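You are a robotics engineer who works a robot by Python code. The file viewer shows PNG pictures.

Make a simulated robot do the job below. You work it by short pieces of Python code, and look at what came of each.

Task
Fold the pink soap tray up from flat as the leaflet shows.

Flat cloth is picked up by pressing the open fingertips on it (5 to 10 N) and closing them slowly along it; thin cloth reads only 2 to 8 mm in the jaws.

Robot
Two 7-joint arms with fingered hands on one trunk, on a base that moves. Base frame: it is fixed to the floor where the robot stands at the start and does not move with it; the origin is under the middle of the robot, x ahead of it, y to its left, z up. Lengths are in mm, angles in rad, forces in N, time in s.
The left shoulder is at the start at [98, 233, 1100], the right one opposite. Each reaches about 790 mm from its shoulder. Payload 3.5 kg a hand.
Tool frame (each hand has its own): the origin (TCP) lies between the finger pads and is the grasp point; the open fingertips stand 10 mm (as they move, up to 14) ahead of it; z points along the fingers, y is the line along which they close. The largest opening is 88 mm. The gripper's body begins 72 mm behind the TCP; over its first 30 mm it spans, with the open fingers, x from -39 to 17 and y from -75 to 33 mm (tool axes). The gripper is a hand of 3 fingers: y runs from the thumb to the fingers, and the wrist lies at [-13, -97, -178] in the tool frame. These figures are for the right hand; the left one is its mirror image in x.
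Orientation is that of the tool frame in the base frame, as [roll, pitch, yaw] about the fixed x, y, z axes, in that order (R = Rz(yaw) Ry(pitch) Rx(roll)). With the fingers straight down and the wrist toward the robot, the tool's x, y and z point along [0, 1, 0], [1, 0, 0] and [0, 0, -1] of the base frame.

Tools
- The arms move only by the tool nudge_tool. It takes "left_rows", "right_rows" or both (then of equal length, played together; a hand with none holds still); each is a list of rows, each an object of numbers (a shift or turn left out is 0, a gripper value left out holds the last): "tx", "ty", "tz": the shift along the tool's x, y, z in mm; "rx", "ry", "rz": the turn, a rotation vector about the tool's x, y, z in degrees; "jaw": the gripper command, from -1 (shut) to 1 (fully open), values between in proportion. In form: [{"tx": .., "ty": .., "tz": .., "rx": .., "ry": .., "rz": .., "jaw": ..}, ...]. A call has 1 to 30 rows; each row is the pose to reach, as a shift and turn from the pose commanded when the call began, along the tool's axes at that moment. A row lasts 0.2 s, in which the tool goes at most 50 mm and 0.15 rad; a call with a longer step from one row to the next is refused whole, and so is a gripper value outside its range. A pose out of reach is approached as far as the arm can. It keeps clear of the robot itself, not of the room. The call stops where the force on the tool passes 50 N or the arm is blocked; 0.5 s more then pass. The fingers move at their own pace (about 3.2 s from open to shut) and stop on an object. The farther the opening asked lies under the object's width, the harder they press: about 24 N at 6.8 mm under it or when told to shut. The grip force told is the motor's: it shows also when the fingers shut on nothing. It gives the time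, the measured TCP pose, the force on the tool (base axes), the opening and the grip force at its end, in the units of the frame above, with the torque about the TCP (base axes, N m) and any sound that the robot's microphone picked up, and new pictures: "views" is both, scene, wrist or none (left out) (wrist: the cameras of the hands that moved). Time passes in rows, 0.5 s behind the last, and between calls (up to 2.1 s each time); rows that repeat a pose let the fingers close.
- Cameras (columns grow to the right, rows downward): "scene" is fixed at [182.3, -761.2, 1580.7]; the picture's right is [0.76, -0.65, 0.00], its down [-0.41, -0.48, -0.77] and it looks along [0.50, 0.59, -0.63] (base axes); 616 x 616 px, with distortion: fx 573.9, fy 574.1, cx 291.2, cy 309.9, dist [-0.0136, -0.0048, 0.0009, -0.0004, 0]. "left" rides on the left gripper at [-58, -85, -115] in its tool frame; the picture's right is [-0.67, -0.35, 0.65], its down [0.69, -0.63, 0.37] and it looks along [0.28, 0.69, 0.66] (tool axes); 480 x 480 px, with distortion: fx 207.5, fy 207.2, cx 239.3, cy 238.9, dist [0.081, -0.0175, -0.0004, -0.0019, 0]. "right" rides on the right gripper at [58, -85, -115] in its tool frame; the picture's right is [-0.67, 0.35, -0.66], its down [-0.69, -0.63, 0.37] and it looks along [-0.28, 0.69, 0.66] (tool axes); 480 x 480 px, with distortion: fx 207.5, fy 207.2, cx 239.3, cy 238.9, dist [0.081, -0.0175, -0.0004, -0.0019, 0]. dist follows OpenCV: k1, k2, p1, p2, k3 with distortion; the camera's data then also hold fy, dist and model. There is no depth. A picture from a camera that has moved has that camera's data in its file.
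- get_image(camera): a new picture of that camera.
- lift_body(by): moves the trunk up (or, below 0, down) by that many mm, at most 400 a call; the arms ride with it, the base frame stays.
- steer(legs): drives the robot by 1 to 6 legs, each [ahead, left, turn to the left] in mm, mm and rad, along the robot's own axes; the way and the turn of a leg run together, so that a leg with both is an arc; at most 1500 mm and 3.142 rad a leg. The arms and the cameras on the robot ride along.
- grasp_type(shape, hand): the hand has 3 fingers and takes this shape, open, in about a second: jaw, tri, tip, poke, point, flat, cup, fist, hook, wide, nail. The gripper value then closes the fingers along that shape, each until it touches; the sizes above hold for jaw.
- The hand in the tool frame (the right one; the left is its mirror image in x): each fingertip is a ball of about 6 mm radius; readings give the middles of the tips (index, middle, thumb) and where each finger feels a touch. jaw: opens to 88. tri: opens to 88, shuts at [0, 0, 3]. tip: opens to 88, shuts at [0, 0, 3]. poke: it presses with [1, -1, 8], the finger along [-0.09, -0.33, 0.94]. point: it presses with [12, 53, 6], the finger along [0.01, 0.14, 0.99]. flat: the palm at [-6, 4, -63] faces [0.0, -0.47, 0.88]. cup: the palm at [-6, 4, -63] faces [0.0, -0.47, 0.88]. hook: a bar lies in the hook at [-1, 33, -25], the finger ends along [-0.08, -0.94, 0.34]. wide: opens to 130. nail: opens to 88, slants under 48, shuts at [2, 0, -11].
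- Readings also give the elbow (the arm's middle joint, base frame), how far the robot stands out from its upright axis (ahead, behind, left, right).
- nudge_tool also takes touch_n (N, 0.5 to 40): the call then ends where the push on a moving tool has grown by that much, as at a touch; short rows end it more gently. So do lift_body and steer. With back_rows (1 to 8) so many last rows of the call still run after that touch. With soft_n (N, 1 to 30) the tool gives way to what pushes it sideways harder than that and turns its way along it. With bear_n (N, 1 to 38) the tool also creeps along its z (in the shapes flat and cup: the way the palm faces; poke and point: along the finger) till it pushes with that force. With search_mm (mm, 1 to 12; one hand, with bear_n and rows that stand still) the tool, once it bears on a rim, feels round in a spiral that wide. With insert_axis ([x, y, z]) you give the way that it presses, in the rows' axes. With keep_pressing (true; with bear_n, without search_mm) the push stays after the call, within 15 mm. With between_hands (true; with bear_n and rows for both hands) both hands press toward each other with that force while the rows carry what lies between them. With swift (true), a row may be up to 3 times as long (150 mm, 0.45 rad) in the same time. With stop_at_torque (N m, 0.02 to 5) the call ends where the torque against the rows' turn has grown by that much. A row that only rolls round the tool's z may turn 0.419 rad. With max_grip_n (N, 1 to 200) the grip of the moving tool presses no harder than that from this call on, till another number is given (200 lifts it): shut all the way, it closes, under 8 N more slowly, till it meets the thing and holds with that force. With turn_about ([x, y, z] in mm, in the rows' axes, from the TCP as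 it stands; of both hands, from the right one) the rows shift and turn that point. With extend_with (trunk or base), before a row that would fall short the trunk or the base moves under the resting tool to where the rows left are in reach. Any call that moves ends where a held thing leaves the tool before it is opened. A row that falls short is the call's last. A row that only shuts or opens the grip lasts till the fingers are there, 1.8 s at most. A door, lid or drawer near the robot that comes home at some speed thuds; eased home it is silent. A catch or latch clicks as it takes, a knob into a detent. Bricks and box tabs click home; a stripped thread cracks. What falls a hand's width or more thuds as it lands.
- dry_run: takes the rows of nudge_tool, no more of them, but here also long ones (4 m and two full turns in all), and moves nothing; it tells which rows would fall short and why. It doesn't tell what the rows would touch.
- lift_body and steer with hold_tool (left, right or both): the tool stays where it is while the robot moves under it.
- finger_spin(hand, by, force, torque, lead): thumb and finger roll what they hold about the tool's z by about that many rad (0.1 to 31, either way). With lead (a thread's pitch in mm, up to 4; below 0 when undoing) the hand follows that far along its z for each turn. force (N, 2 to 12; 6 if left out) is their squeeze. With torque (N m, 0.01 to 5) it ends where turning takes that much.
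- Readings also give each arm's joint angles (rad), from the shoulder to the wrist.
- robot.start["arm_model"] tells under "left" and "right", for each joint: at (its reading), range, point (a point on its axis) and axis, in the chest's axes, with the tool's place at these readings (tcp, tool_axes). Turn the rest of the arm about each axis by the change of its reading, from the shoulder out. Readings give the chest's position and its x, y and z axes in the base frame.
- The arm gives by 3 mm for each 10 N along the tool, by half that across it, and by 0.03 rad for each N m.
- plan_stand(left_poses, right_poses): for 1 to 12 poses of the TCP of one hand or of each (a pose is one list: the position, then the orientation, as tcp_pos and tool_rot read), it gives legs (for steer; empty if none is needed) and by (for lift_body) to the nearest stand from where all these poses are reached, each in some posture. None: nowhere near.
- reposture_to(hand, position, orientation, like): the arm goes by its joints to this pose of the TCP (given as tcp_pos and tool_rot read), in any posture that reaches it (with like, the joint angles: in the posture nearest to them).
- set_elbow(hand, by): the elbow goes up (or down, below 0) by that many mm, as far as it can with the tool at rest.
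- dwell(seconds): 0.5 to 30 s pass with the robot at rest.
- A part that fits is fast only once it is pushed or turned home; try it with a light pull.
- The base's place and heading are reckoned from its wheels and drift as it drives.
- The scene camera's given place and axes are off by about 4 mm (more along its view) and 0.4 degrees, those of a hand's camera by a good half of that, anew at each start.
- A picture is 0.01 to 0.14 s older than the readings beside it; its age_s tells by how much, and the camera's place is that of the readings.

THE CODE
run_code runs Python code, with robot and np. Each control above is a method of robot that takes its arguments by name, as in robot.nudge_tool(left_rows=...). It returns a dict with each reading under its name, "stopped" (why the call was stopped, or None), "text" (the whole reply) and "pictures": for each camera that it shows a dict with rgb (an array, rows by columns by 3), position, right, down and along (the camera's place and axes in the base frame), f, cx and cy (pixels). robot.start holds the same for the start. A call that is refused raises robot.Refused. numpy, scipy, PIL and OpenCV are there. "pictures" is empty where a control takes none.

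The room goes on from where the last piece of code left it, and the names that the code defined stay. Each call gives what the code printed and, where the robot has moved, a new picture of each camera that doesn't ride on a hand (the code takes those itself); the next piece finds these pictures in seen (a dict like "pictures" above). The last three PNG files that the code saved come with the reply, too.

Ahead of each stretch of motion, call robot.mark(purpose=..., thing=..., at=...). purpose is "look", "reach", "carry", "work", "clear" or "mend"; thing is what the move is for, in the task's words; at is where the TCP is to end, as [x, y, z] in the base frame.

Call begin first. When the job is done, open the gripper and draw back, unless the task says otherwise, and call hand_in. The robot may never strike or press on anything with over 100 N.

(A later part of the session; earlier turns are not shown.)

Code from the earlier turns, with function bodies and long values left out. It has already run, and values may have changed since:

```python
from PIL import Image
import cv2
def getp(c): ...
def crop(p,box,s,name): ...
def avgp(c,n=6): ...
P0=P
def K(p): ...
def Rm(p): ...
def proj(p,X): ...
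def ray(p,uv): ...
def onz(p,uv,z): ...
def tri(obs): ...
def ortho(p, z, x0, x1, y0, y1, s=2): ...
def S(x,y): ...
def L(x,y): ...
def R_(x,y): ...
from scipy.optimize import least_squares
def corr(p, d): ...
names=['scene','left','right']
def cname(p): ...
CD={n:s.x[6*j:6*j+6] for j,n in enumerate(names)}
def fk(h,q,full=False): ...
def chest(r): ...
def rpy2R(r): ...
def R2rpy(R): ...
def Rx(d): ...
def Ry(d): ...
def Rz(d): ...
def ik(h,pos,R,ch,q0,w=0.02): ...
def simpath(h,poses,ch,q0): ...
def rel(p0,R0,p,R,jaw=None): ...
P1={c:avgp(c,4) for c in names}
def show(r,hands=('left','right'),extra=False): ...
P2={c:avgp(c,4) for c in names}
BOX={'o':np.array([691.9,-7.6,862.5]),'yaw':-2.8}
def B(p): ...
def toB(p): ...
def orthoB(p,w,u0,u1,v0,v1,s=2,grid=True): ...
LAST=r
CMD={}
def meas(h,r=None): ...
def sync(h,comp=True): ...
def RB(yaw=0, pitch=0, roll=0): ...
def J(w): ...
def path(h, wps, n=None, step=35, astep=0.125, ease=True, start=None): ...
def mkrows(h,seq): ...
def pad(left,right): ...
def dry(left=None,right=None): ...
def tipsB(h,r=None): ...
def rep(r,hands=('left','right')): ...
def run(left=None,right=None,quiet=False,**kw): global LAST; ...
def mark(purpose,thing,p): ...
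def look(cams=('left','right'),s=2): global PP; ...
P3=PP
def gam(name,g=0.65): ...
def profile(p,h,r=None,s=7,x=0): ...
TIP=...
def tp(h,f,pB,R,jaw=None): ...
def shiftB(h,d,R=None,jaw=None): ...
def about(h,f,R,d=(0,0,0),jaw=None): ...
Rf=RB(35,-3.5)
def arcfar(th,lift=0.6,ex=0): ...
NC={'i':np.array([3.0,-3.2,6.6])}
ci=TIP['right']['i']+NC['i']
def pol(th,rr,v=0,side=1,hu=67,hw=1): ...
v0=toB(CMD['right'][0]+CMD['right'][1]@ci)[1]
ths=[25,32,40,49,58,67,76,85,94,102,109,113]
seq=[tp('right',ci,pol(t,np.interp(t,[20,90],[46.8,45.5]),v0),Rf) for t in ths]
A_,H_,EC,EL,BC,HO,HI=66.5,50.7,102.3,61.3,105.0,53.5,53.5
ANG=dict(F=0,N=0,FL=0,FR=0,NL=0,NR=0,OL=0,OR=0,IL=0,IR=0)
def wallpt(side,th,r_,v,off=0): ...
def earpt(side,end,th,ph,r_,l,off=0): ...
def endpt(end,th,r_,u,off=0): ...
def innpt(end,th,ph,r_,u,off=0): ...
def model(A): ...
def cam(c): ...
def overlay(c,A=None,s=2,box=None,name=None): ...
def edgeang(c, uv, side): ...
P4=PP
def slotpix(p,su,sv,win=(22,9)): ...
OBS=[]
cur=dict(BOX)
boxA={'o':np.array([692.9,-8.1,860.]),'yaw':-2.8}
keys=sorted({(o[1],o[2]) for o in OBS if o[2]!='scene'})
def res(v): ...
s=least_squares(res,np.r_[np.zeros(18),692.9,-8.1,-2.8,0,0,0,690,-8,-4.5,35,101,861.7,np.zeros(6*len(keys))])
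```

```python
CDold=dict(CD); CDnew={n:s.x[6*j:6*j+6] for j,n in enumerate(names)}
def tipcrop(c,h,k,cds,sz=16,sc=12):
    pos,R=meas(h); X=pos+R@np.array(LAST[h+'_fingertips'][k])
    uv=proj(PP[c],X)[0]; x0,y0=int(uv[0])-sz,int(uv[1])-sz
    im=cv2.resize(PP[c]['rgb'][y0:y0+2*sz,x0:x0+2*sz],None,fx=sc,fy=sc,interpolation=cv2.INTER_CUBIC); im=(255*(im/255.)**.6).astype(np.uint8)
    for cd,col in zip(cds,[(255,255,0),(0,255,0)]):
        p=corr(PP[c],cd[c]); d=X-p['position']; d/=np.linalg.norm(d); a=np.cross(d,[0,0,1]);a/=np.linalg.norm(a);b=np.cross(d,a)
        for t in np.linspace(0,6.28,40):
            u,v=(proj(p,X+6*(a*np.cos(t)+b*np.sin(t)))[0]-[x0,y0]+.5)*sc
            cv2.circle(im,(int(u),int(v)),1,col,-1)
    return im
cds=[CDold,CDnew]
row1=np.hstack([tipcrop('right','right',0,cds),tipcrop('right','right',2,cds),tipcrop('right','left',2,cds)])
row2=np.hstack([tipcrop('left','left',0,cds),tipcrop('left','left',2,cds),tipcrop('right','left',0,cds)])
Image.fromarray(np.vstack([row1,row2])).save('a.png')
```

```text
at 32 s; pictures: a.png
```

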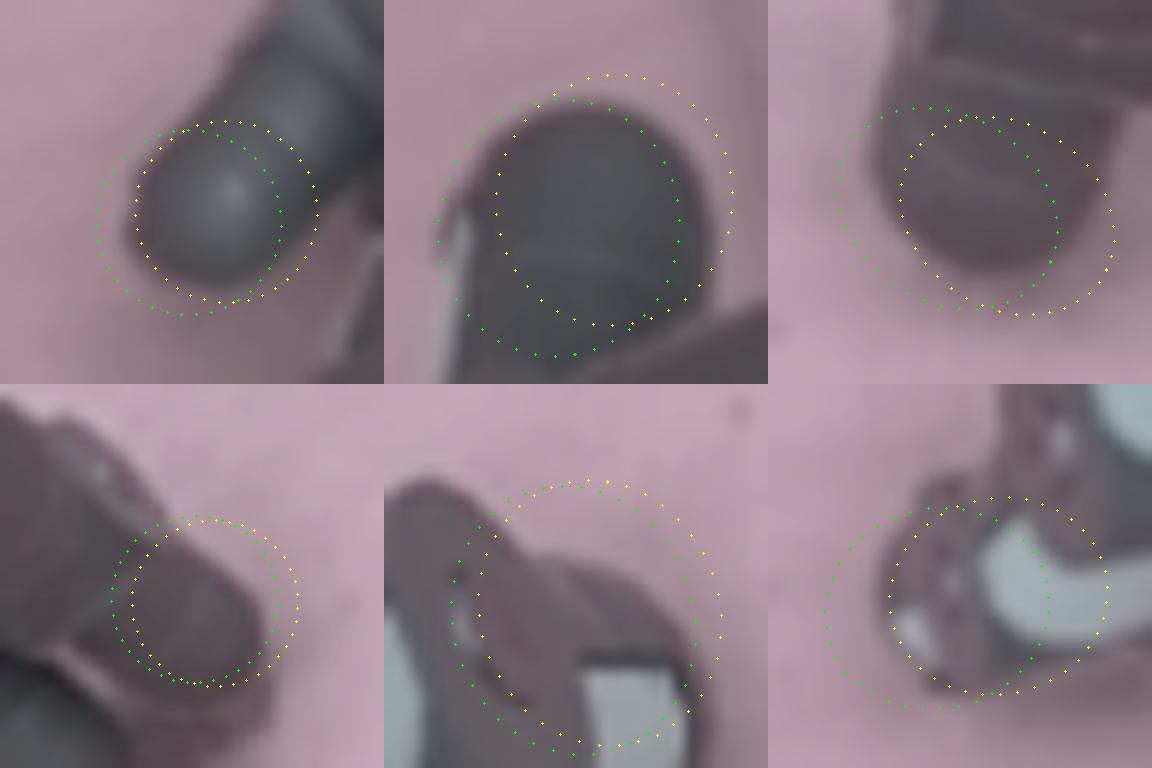

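```python
TO=[]
for c,h,k,xy,sg in [('right','right',0,(208,200),.4),('right','right',2,(208,222),.4),('right','left',2,(217,175),1.2),('left','left',0,(190,266),.5),('left','left',2,(206,298),.8)]:
    pos,R=meas(h); X=pos+R@np.array(LAST[h+'_fingertips'][k]); uv=proj(PP[c],X)[0]
    TO.append((c,PP[c],X,np.array([int(uv[0])-16,int(uv[1])-16])+np.array(xy)/12-.5,sg))
def res2(v):
    r=list(res(v)); cd={n:v[6*j:6*j+6] for j,n in enumerate(names)}; nz=v[30:].reshape(-1,6)
    for c,p,X,uv,sg in TO: r+=list((proj(corr(p,cd[c]+nz[keys.index(('P4',c))]*0.5),X)[0]-uv)/sg)
    return np.array(r)
s=least_squares(res2,s.x)
print(s.cost,s.x[:18].reshape(3,6).round(2),s.x[18:30].round(2))
CD={n:s.x[6*j:6*j+6] for j,n in enumerate(names)}
BOX['o']=np.array([s.x[24],s.x[25],860.]);BOX['yaw']=s.x[26]
k=s.x[28]/100.35; print(k)
A_,H_,EC,EL,BC,HO,HI=[k*x for x in (66.5,50.7,102.3,61.3,105.0,53.5,53.5)]
print(A_,H_,EC,EL,BC,HO,HI)
SC=k
def model(A):
    M={'floor':[[A_,BC,1.7],[A_,-BC,1.7],[-A_,-BC,1.7],[-A_,BC,1.7]]}
    for sn,s_ in [('F',1),('N',-1)]:
        M[sn]=[wallpt(s_,A[sn],r_,v) for r_,v in [(0,EC),(H_,EC),(H_,-EC),(0,-EC)]]
        for en,e in [('L',1),('R',-1)]:
            M[sn+en]=[earpt(s_,e,A[sn],A[sn+en],r_*SC,l) for r_,l in [(1.5,0),(49.5,0),(46.5,38),(33,EL),(5,EL),(1.5,EL-4)]]
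            M['s'+sn+en]=[[s_*u*SC,e*v*SC,1.7] for u,v in [(21,98.5),(48,98.5),(48,102.2),(21,102.2)]]
    for en,e in [('L',1),('R',-1)]:
        M['O'+en]=[endpt(e,A['O'+en],r_,u*SC) for r_,u in [(0,66.5),(HO-2.2,66.5),(HO-2.2,-66.5),(0,-66.5)]]
        M['I'+en]=[innpt(e,A['O'+en],A['I'+en],r_,u*SC) for r_,u in [(0,63.5),(HI-2.2,60.5),(HI-2.2,-60.5),(0,-63.5)]]
    return {k:np.array(v,float) for k,v in M.items()}
def fit1(c,uv,f,lo=-10,hi=190):
    a=np.arange(lo,hi,.5); e=[np.linalg.norm(proj(cam(c),B(f(t)))[0]-(np.array(uv)/2-.5)) for t in a]; return a[np.argmin(e)],round(min(e),1)
print(fit1('right',(624,697),lambda t:wallpt(1,t,H_,-EC)),fit1('left',(268,896),lambda t:wallpt(1,t,H_,EC)))
ANG['F']=30
overlay('right');overlay('left')
```

```text
39.39845048366122 [[ 1.6   2.55 -2.97  0.26 -0.23 -0.1 ]
 [ 0.82 -4.09  1.73  0.2  -0.18  0.03]
 [ 0.1  -0.96  1.2   0.28  0.05  0.22]] [694.82  -9.64  -2.69  -2.14  -0.13  -0.22 690.58  -8.05  -5.05  35.35
 101.73 861.94]
1.0137764951936274
67.41613693037623 51.398468306316914 103.70933545830809 62.14449915536936 106.44653199533089 54.23704249285907 54.23704249285907
(np.float64(27.5), np.float64(0.4)) (np.float64(30.5), np.float64(1.0))
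at 32 s; pictures: right.png, left.png
```

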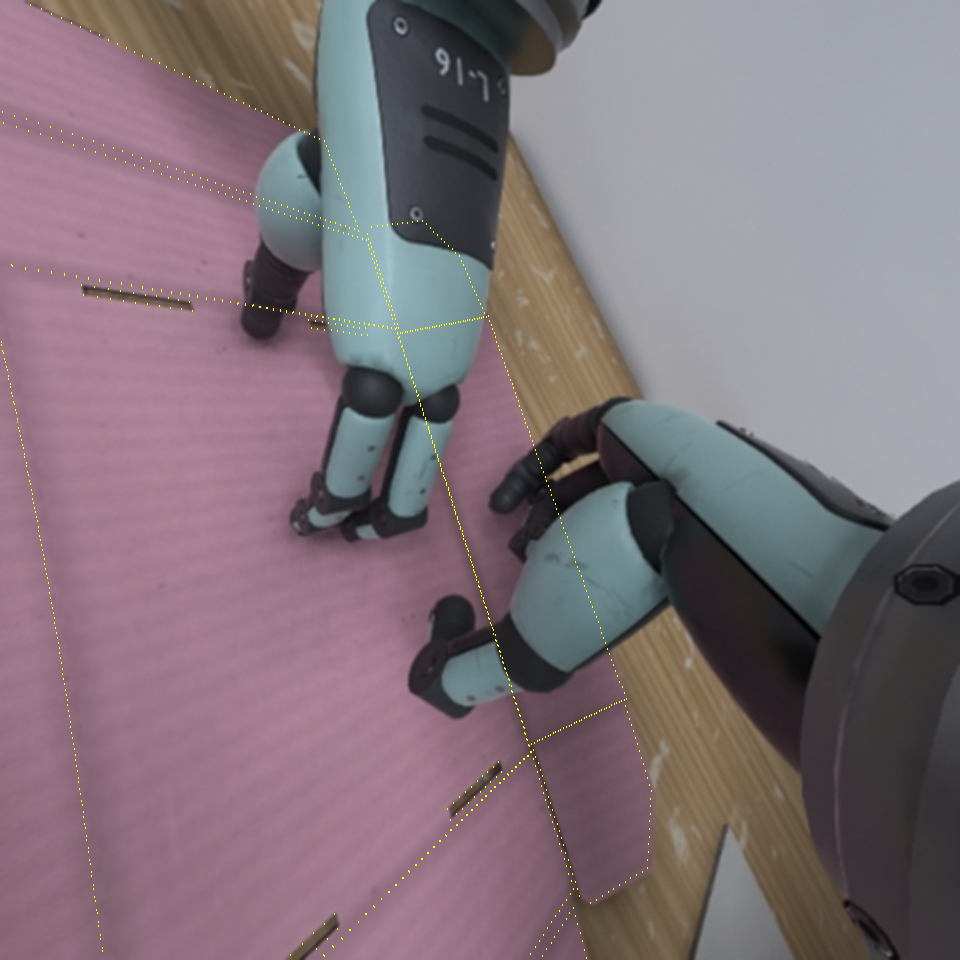

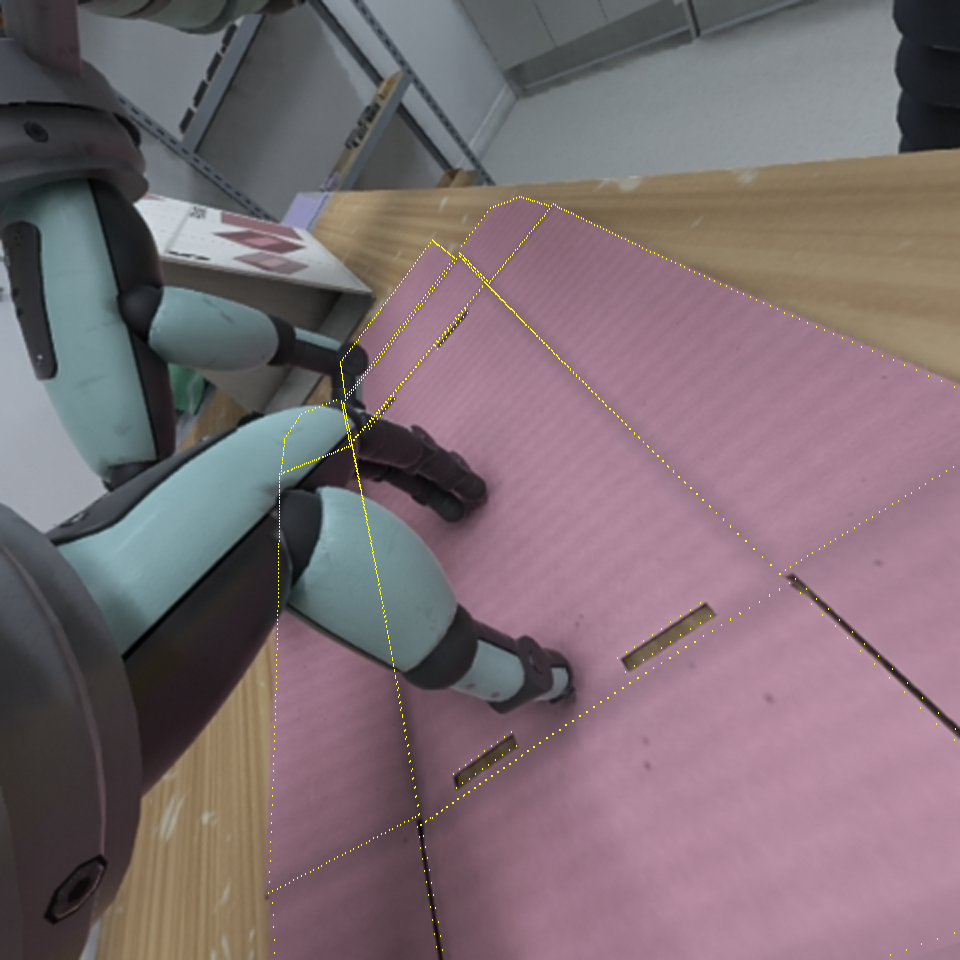

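```python
ANG['F']=29
rr={'right_tcp_pos':[789.4-2.1,-69.1,897.3],'right_tool_rot':[-3.139,0.003,1.529],'right_fingertips':[[1.1,26.2,-10.9],[-7.5,-2.6,-39.1],[0.3,-26.3,-11.5]]}
Image.fromarray(profile(corr(P3['scene'],CD['scene']),'right',rr,x=-8)).save('a.png')
Image.fromarray(profile(cam('right'),'right',x=-1)).save('b.png')
Image.fromarray(profile(cam('left'),'right',x=3)).save('c.png')
```

```text
at 32 s; pictures: a.png, b.png, c.png
```

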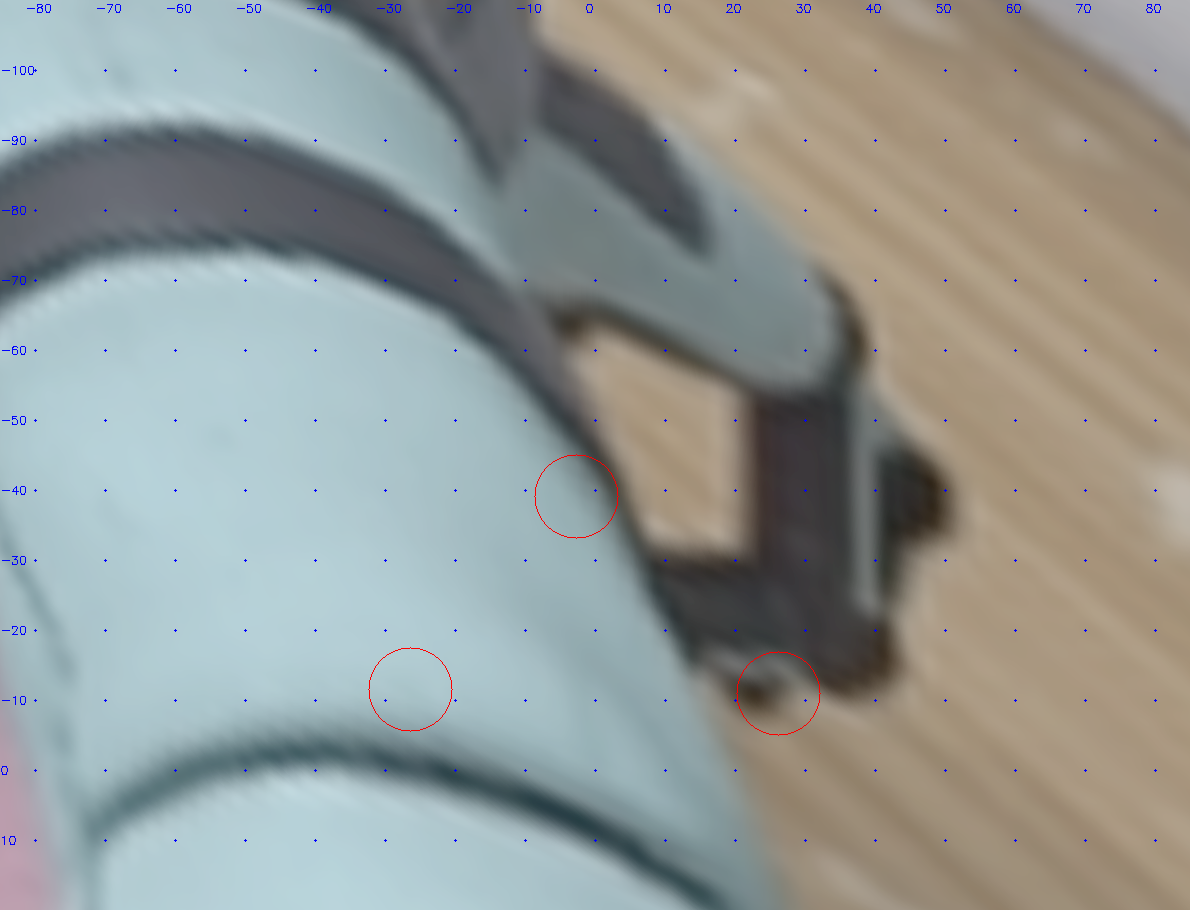

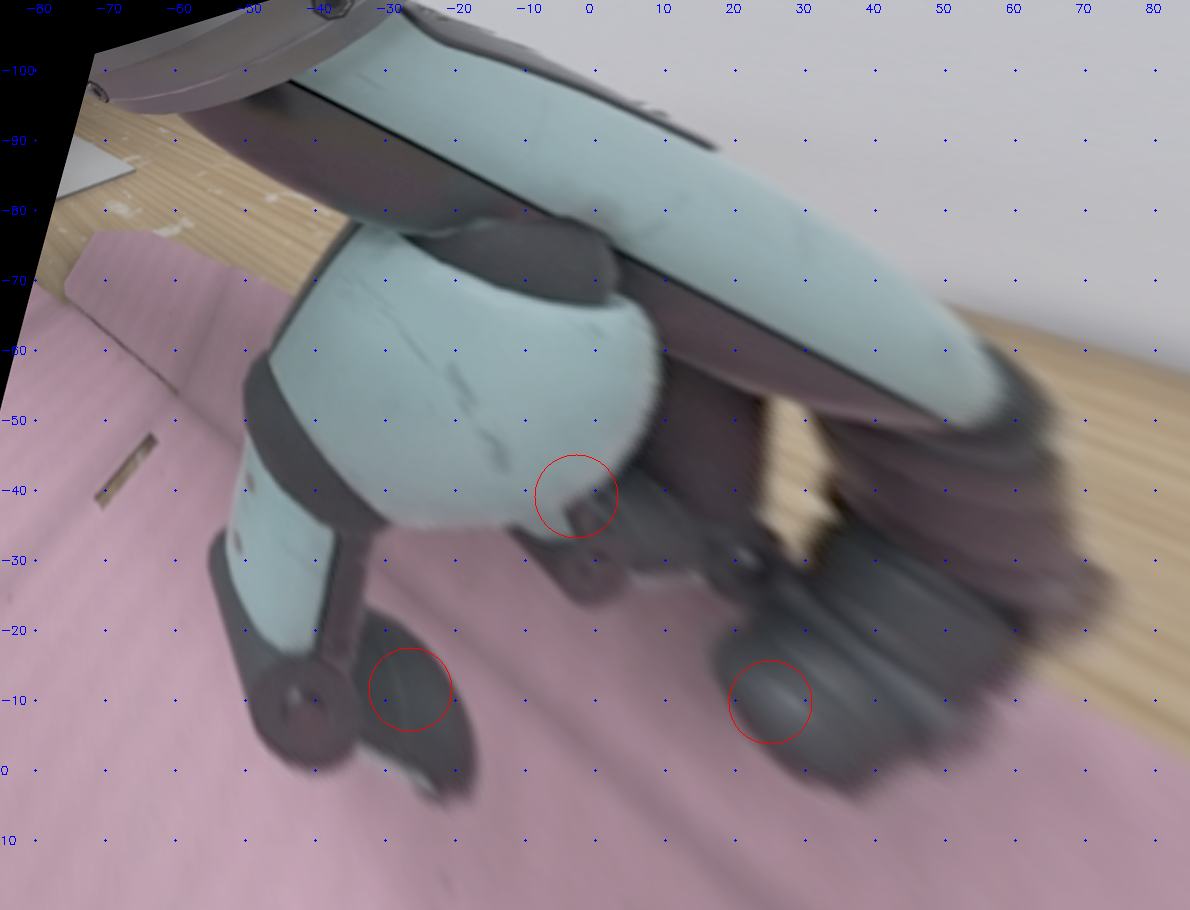

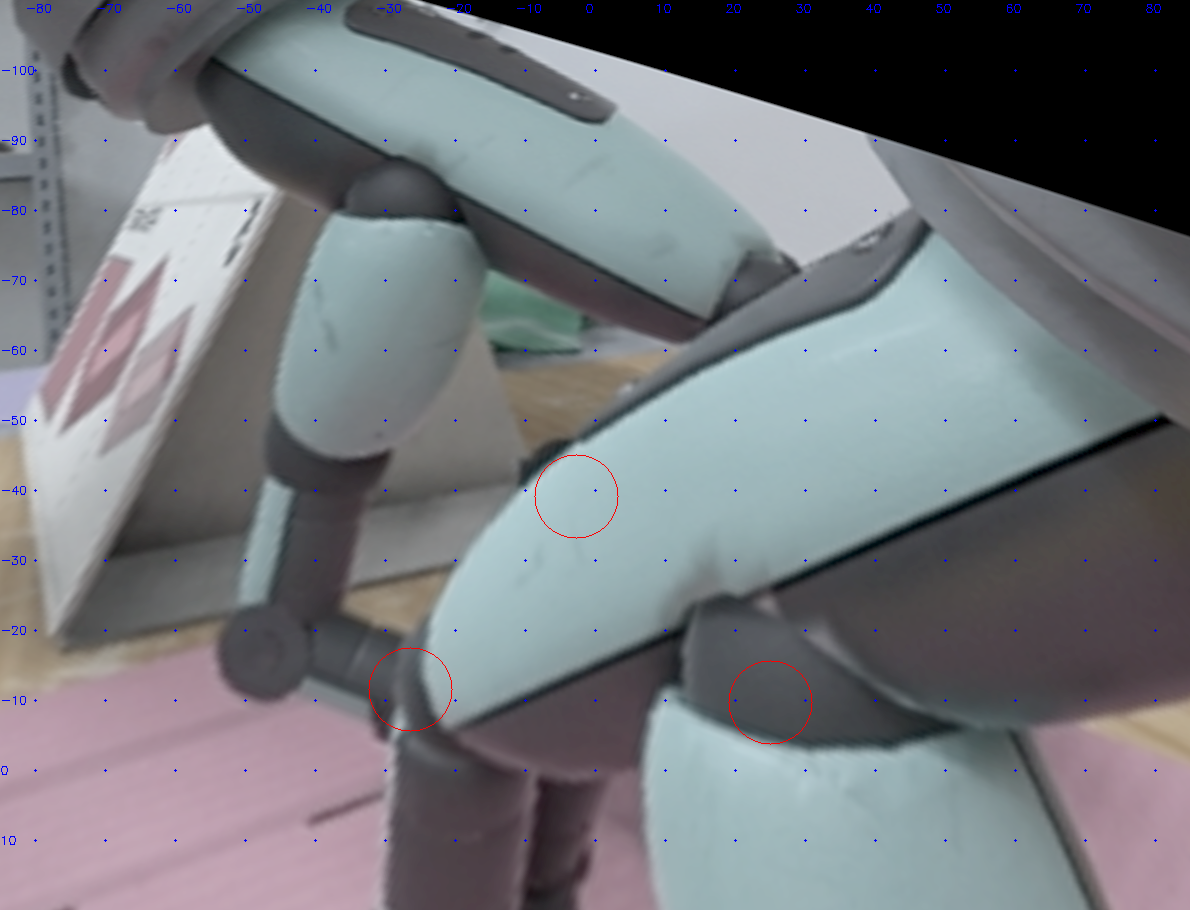

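```python
I70=np.array([0.5,41,2.5]); T70=np.array([0,-41,2.5])
wps=[tp('right',I70,[95,0,46],Rf,J(70)),tp('right',I70,[124,0,40],Rf,J(70)),tp('right',I70,[127,0,20],Rf,J(70))]
seq=path('right',wps,n=8)
mark('reach','far long wall of the pink soap tray',seq[-1][0])
r=run(right=seq)
print(LAST['right_fingertips'])
look(('right','left'))
```

```text
t 34.4 stopped: None
  left B [-1.6 53.5  9.6] cmd [-1.7 53.8  3.2] F [-4.2, -0.3, 20.4] T [-0.09, -0.01, -0.12] w 65.1 g 0.9 
     tipsB [[-5.8, 15.3, 7.5], [7.6, 16.8, 6.2], [-3.0, 93.3, 7.2]] q [ 1.14  0.6  -0.59  1.58  2.   -1.76 -0.14] elb [519. 337. 954.]
  right B [ 93.2 -23.6  24.4] cmd [ 94.1 -24.1  25. ] F [0.1, 0.2, 0.0] T [0.0, 0.01, 0.02] w 69.7 g 0.0 
     tipsB [[125.3, -0.4, 19.9], [97.5, -29.7, 63.6], [58.7, -47.8, 25.7]] q [ 1.4   0.66 -0.93  1.51  1.45 -1.49  0.97] elb [ 549. -326. 1021.]
   left_still pressing with : 22
   left_touch : [[-9.3, 41.4, 9.3], [7.6, 38.2, 8.6], [-2.6, -44.9, 9.1]]
   right joints allow a turn about the tool's z of : [2.094, -1.396]
[[0.1, 39.9, 1.9], [-7.5, -2.6, -39.1], [0.5, -42.1, 1.5]]
at 34 s; pictures: scene, right.png, left.png
```

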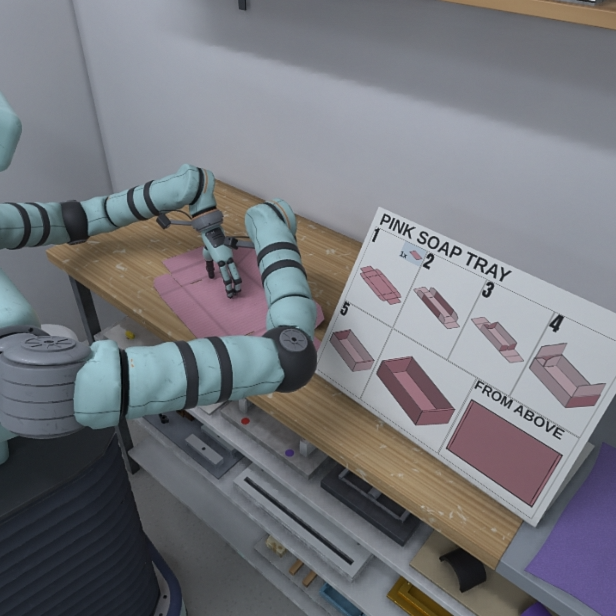

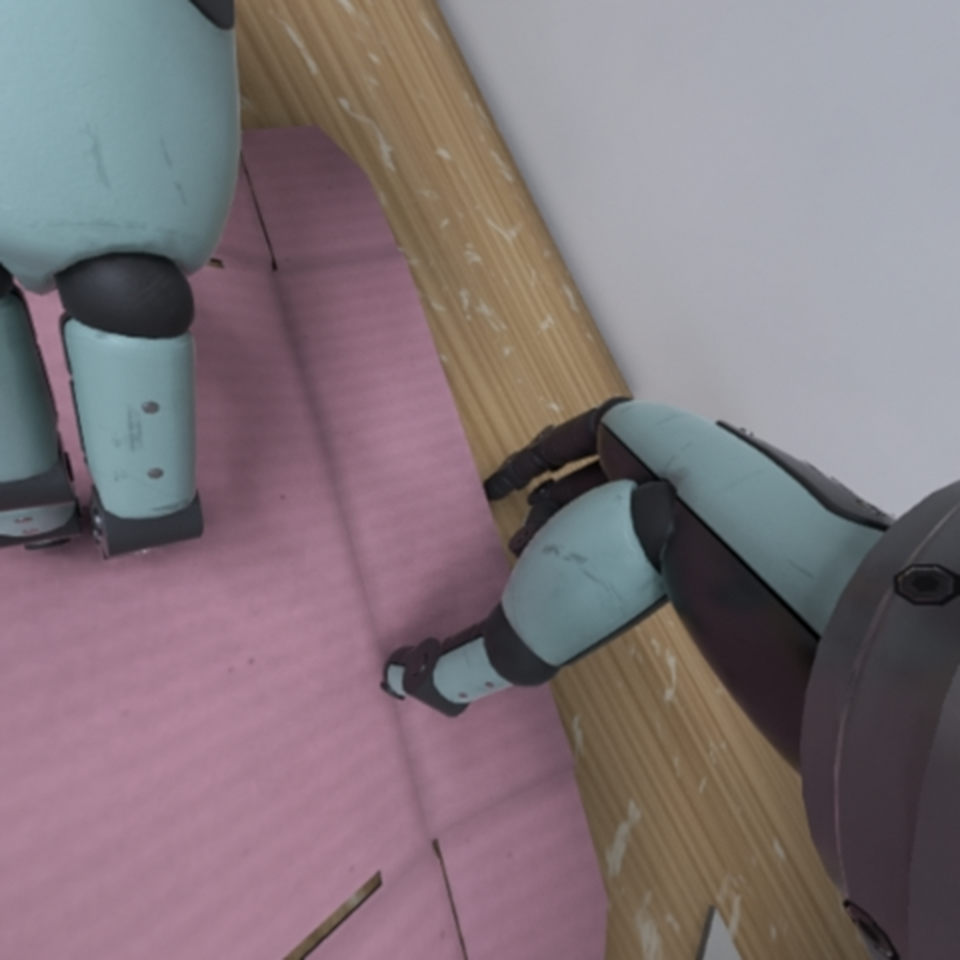

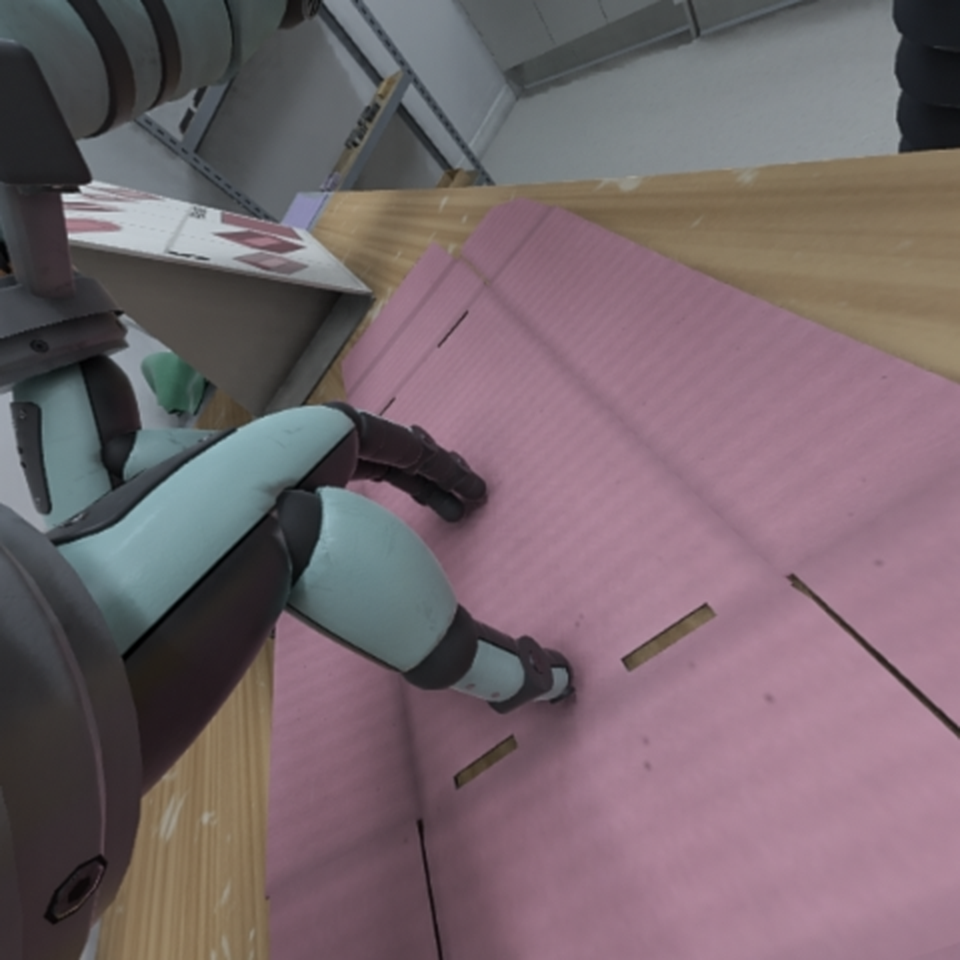

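```python
I70=np.array([0.1,39.9,1.9]); T70=np.array([0.5,-42.1,1.5])
def pushpt(side,th,v):
    if th<=85:
        e=wallpt(side,th,H_,v); return e+[side*np.interp(th,[29,85],[5.5,7]),0,-np.interp(th,[29,80],[7,11])]
    return wallpt(side,th,40,v,6.5)
seq=[tp('right',I70,pushpt(1,t,0),Rf) for t in [29,36,45,55,66,78,90,101,111,118,121]]
mark('work','far long wall of the pink soap tray',seq[-1][0])
r=run(right=seq)
look(('right','left'))
```

```text
t 36.9 stopped: None
  left B [-1.5 53.5  9.6] cmd [-1.7 53.8  3.2] F [-3.5, 1.1, 21.0] T [-0.11, 0.02, -0.15] w 65.1 g 0.5 
     tipsB [[-5.7, 15.3, 7.5], [7.7, 16.8, 6.2], [-2.9, 93.3, 7.2]] q [ 1.14  0.6  -0.59  1.58  2.   -1.76 -0.14] elb [519. 337. 954.]
  right B [ 17.8 -23.9  42.8] cmd [ 20.1 -23.2  43.2] F [3.2, 1.0, 0.9] T [0.02, -0.03, -0.01] w 70.6 g 0.1 
     tipsB [[49.9, -0.1, 37.7], [22.1, -30.1, 82.0], [-16.7, -48.1, 43.9]] q [ 1.4   0.76 -0.96  1.86  1.49 -1.62  1.27] elb [ 541. -354. 1036.]
   left_still pressing with : 22
   left_touch : [[-8.7, 42.2, 9.9], [7.6, 37.9, 9.0], [-2.8, -44.8, 8.1]]
   right_touch : [[2.5, 37.2, 4.1], None, None]
   right joints allow a turn about the tool's z of : [1.222, -2.094]
at 37 s; pictures: scene, right.png, left.png
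```

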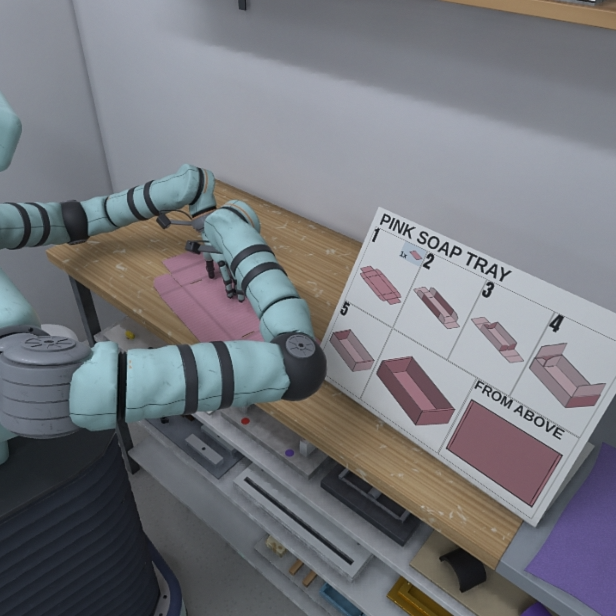

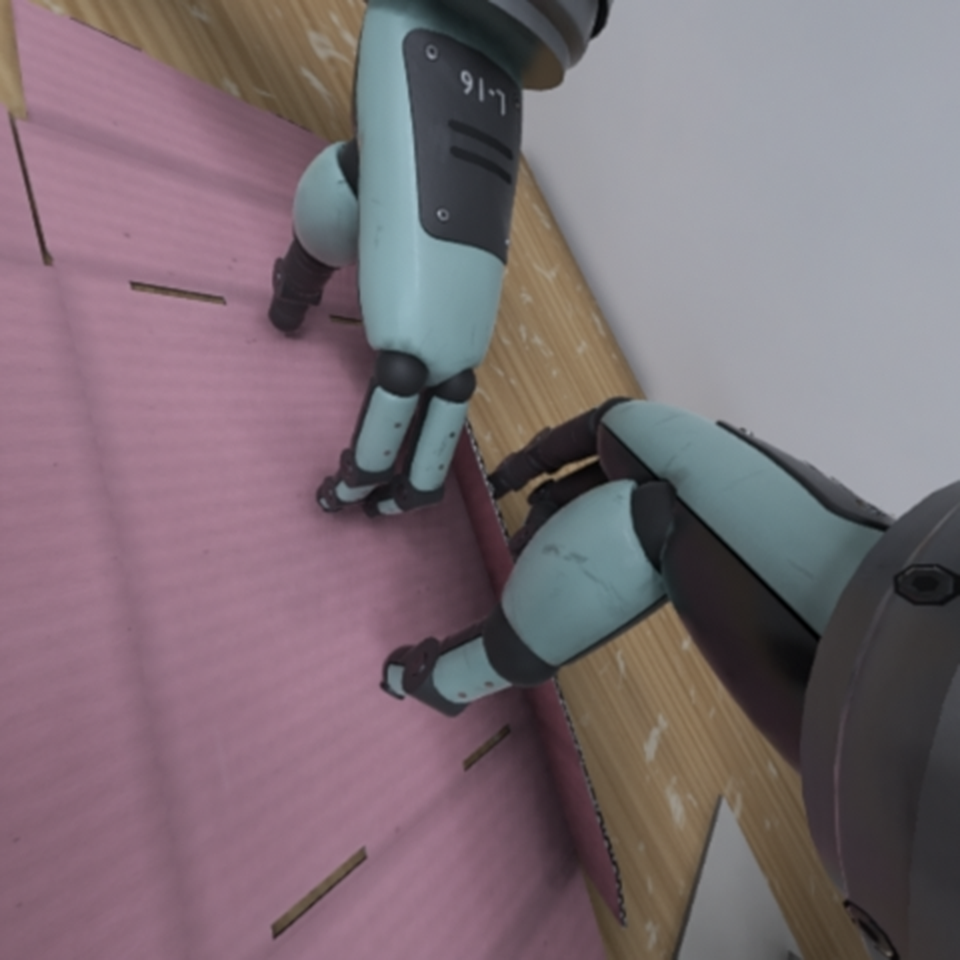

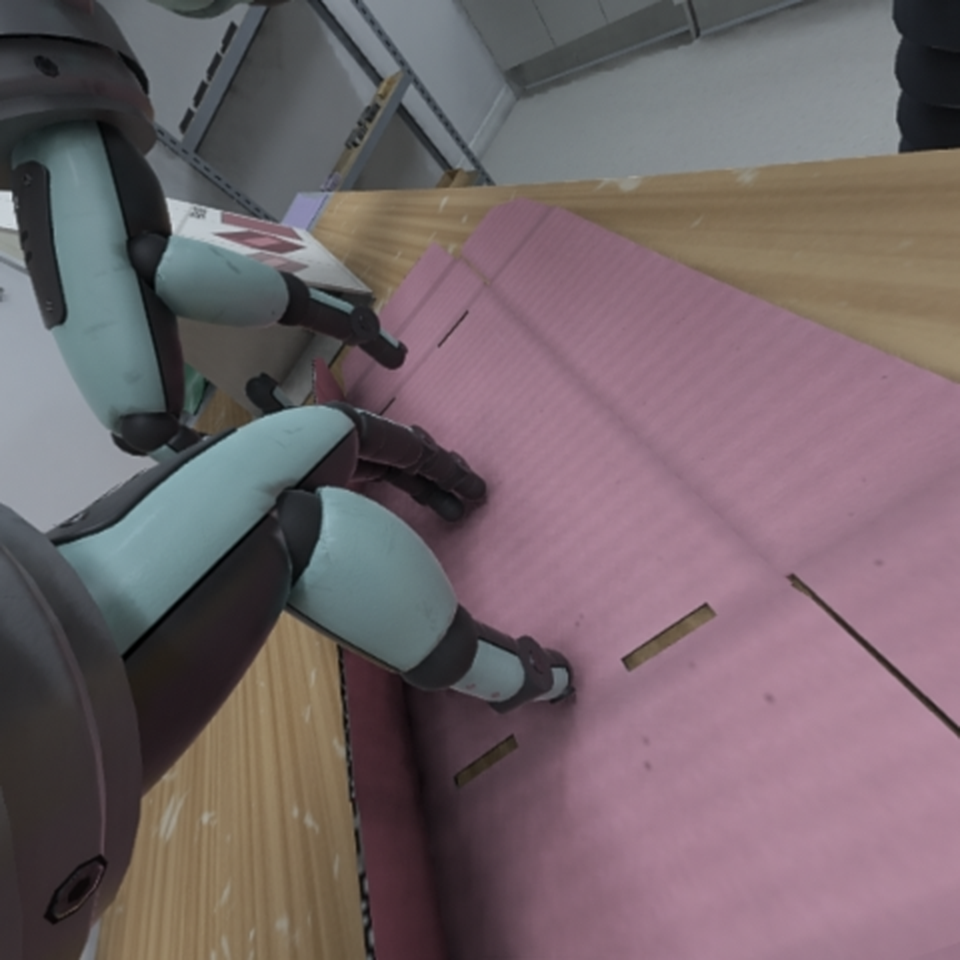

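```python
print('held',edgeang('right',(580,752),1),edgeang('left',(356,810),1))
seq=path('right',[tp('right',I70,[66,0,44],Rf),tp('right',I70,[83,0,49],Rf)],n=4,ease=False)
mark('clear','far long wall of the pink soap tray',seq[-1][0])
r=run(right=seq)
look(())
ANG['F']=90
overlay('right');overlay('left')
```

```text
held [-27.9, 119.1] [-14.4, 121.1]
t 38.1 stopped: None
  left B [-1.5 53.5  9.6] cmd [-1.7 53.8  3.2] F [-4.3, 0.6, 21.8] T [-0.14, 0.03, -0.12] w 65.1 g 0.1 
     tipsB [[-5.7, 15.3, 7.5], [7.7, 16.8, 6.2], [-2.9, 93.3, 7.2]] q [ 1.14  0.6  -0.59  1.58  2.   -1.76 -0.14] elb [519. 337. 954.]
  right B [ 49.1 -23.5  53.3] cmd [ 50.8 -23.2  53.3] F [-0.5, -0.8, -0.8] T [-0.04, 0.03, -0.01] w 69.9 g 0.1 
     tipsB [[81.3, -0.0, 49.1], [53.6, -29.7, 92.5], [14.7, -47.8, 54.6]] q [ 1.43  0.74 -0.94  1.72  1.52 -1.6   1.16] elb [ 546. -342. 1039.]
   left_still pressing with : 22
   left_touch : [[-9.1, 42.6, 8.4], [7.9, 38.2, 8.7], [-2.9, -44.9, 8.7]]
   right_touch : [[3.1, 36.2, 0.2], None, None]
   right joints allow a turn about the tool's z of : [1.92, -1.92]
at 38 s; pictures: scene, right.png, left.png
```

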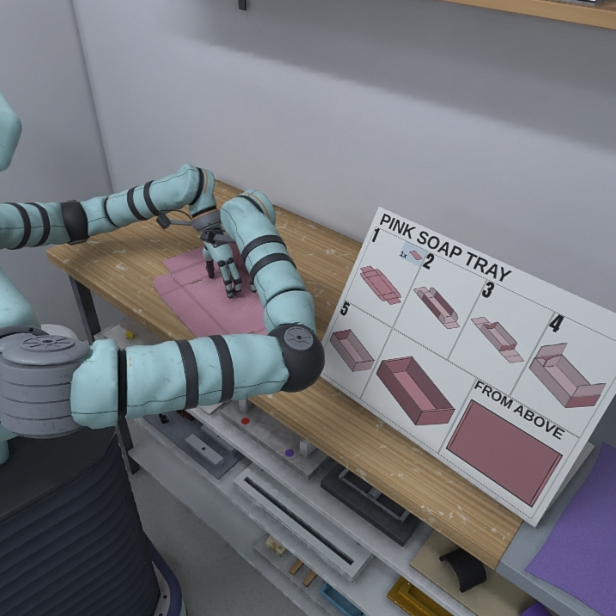

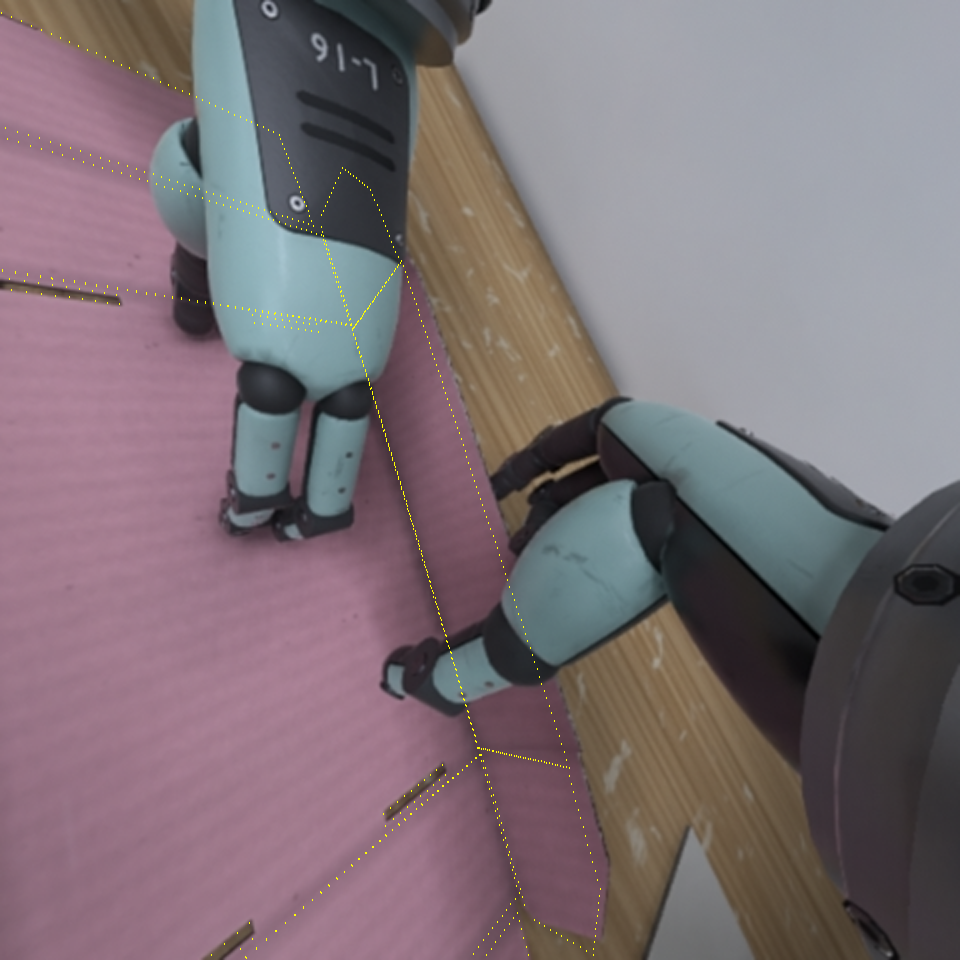

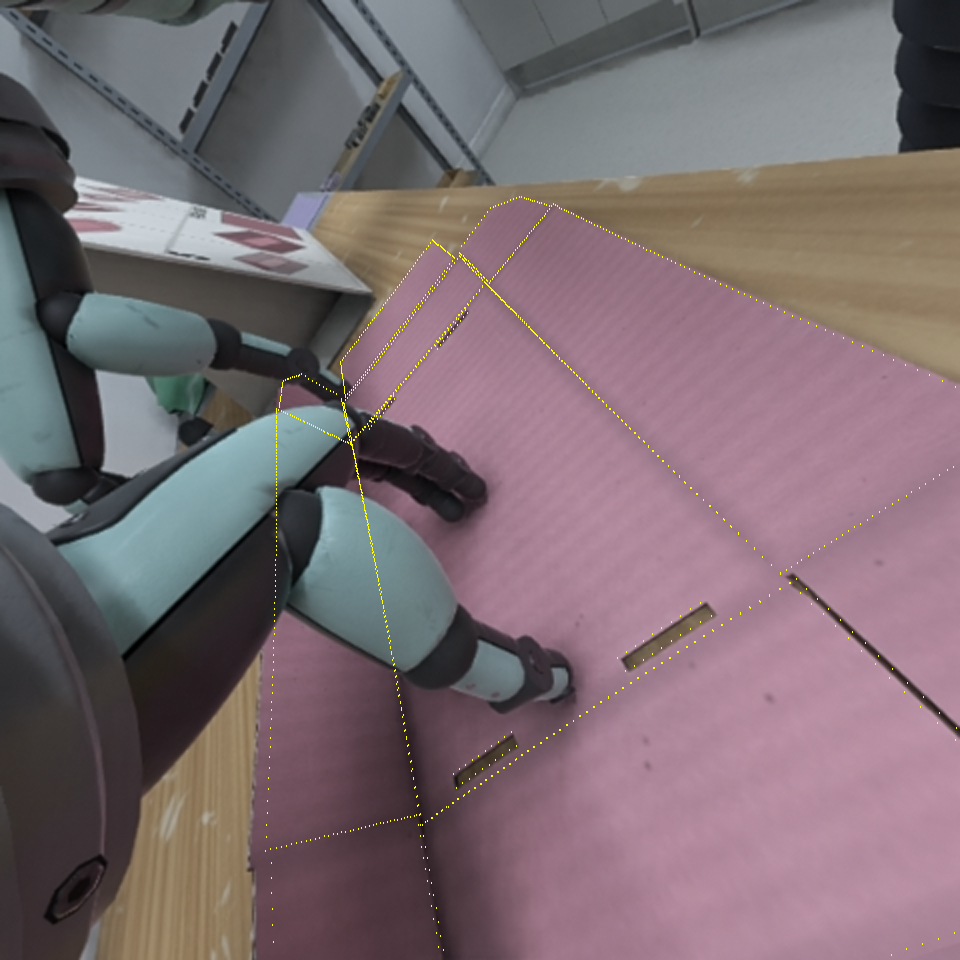

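```python
seq=[tp('right',I70,wallpt(1,t,rr_,v,6.5),Rf) for t,rr_,v in [(90,44,-3),(104,42,-6),(116,42,-8)]]
seq2=[tp('right',I70,wallpt(1,t,42,-8,6.5),Rf) for t in [123,130,136]]
mark('work','far long wall of the pink soap tray',seq2[-1][0])
r=run(right=seq+seq2,touch_n=9)
look(())
ANG['F']=137
overlay('right');overlay('left')
```

```text
t 40.4 stopped: None
  left B [-1.5 53.5  9.6] cmd [-1.7 53.8  3.2] F [-3.9, 0.3, 21.0] T [-0.09, 0.01, -0.15] w 65.1 g 0.3 
     tipsB [[-5.8, 15.3, 7.6], [7.6, 16.8, 6.2], [-2.8, 93.3, 7.2]] q [ 1.14  0.6  -0.59  1.58  2.   -1.76 -0.14] elb [519. 337. 954.]
  right B [  8.7 -31.3  39.6] cmd [  9.5 -31.2  39.4] F [1.4, 0.5, 0.4] T [0.05, -0.01, -0.04] w 70.2 g 0.0 
     tipsB [[41.6, -7.2, 33.6], [13.0, -37.5, 78.8], [-25.8, -55.5, 40.7]] q [ 1.39  0.79 -0.97  1.91  1.49 -1.62  1.3 ] elb [ 534. -362. 1032.]
   left_still pressing with : 22
   left_touch : [[-9.4, 41.9, 9.2], [8.4, 37.7, 9.0], [-2.8, -44.8, 9.9]]
   right_touch : [[1.5, 38.0, 5.4], None, None]
   right joints allow a turn about the tool's z of : [1.396, -2.094]
at 40 s; pictures: scene, right.png, left.png
```

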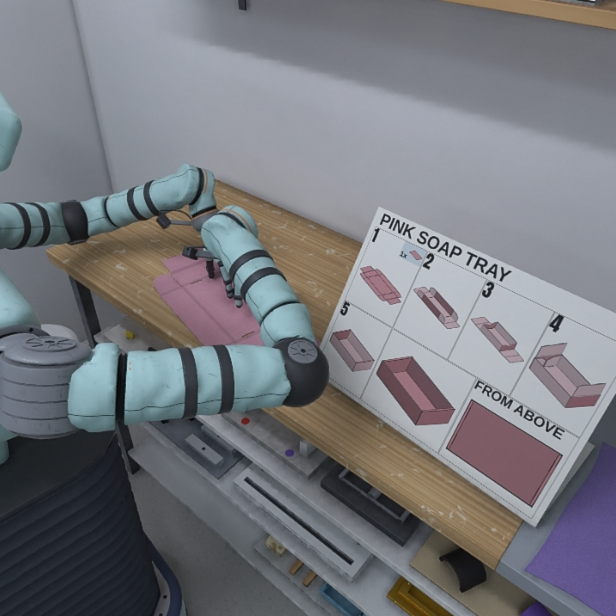

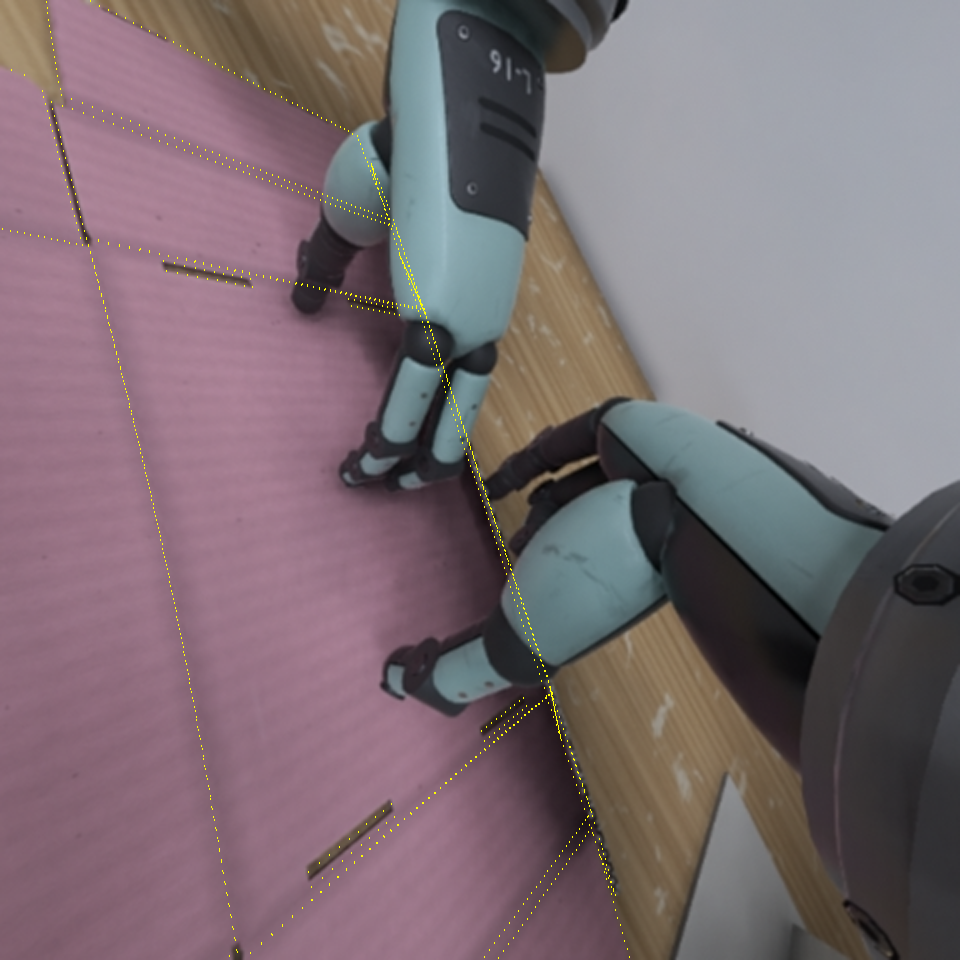

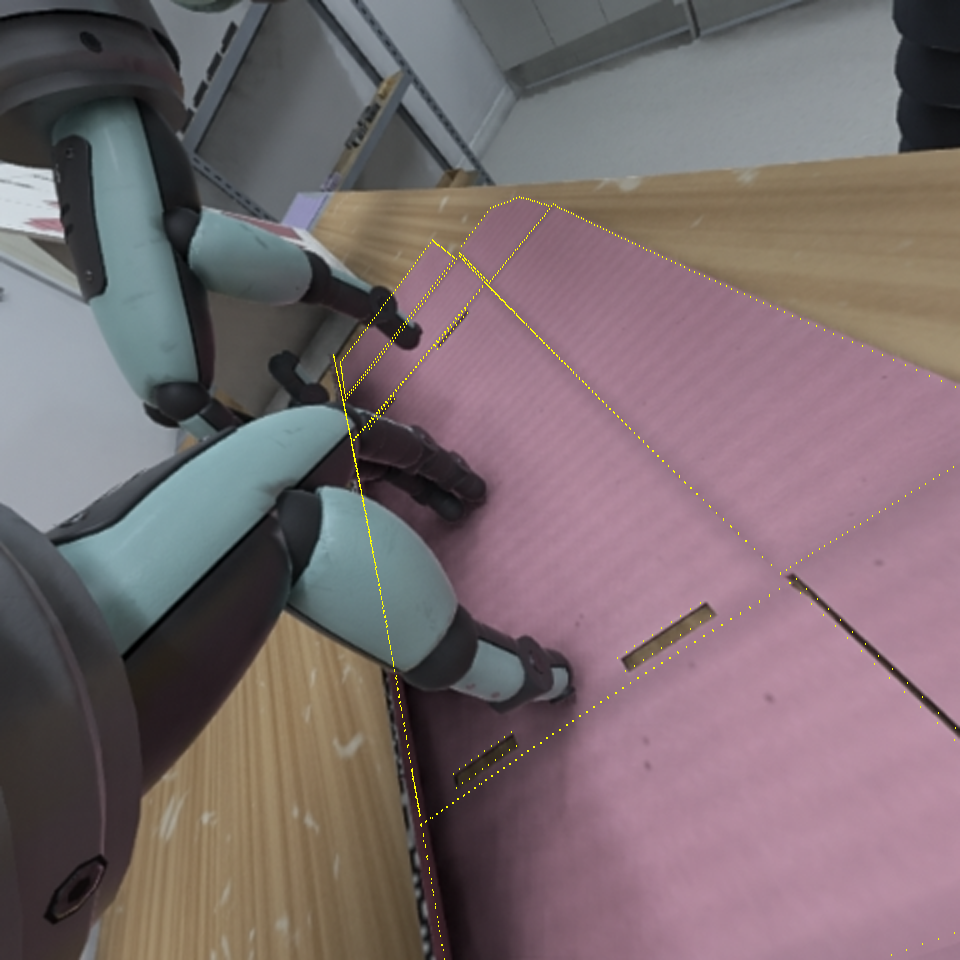

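```python
seq=path('right',[tp('right',I70,[58,-8,45],Rf),tp('right',I70,[74,-10,53],Rf),tp('right',I70,[76,-14,66],Rf)],n=5,ease=False)
mark('clear','far long wall of the pink soap tray',seq[-1][0])
r=run(right=seq)
look(())
ANG['F']=90
overlay('right');overlay('left')
```

```text
t 41.9 stopped: None
  left B [-1.5 53.5  9.6] cmd [-1.7 53.8  3.2] F [-4.4, 2.1, 20.2] T [-0.1, 0.0, -0.12] w 65.1 g 0.4 
     tipsB [[-5.8, 15.3, 7.5], [7.6, 16.8, 6.2], [-2.8, 93.3, 7.2]] q [ 1.14  0.6  -0.59  1.58  2.   -1.76 -0.14] elb [519. 337. 954.]
  right B [ 43.8 -36.7  70.7] cmd [ 43.8 -37.2  70.3] F [-0.6, -0.2, -0.1] T [0.0, -0.02, -0.02] w 70.0 g 0.0 
     tipsB [[76.7, -13.0, 66.0], [48.1, -42.9, 109.9], [9.3, -60.9, 71.9]] q [ 1.45  0.79 -0.93  1.78  1.58 -1.62  1.18] elb [ 540. -357. 1051.]
   left_still pressing with : 22
   left_touch : [[-8.4, 42.3, 8.9], [8.0, 37.5, 9.1], [-3.3, -45.5, 9.1]]
   right joints allow a turn about the tool's z of : [1.92, -1.92]
at 42 s; pictures: scene, right.png, left.png
```

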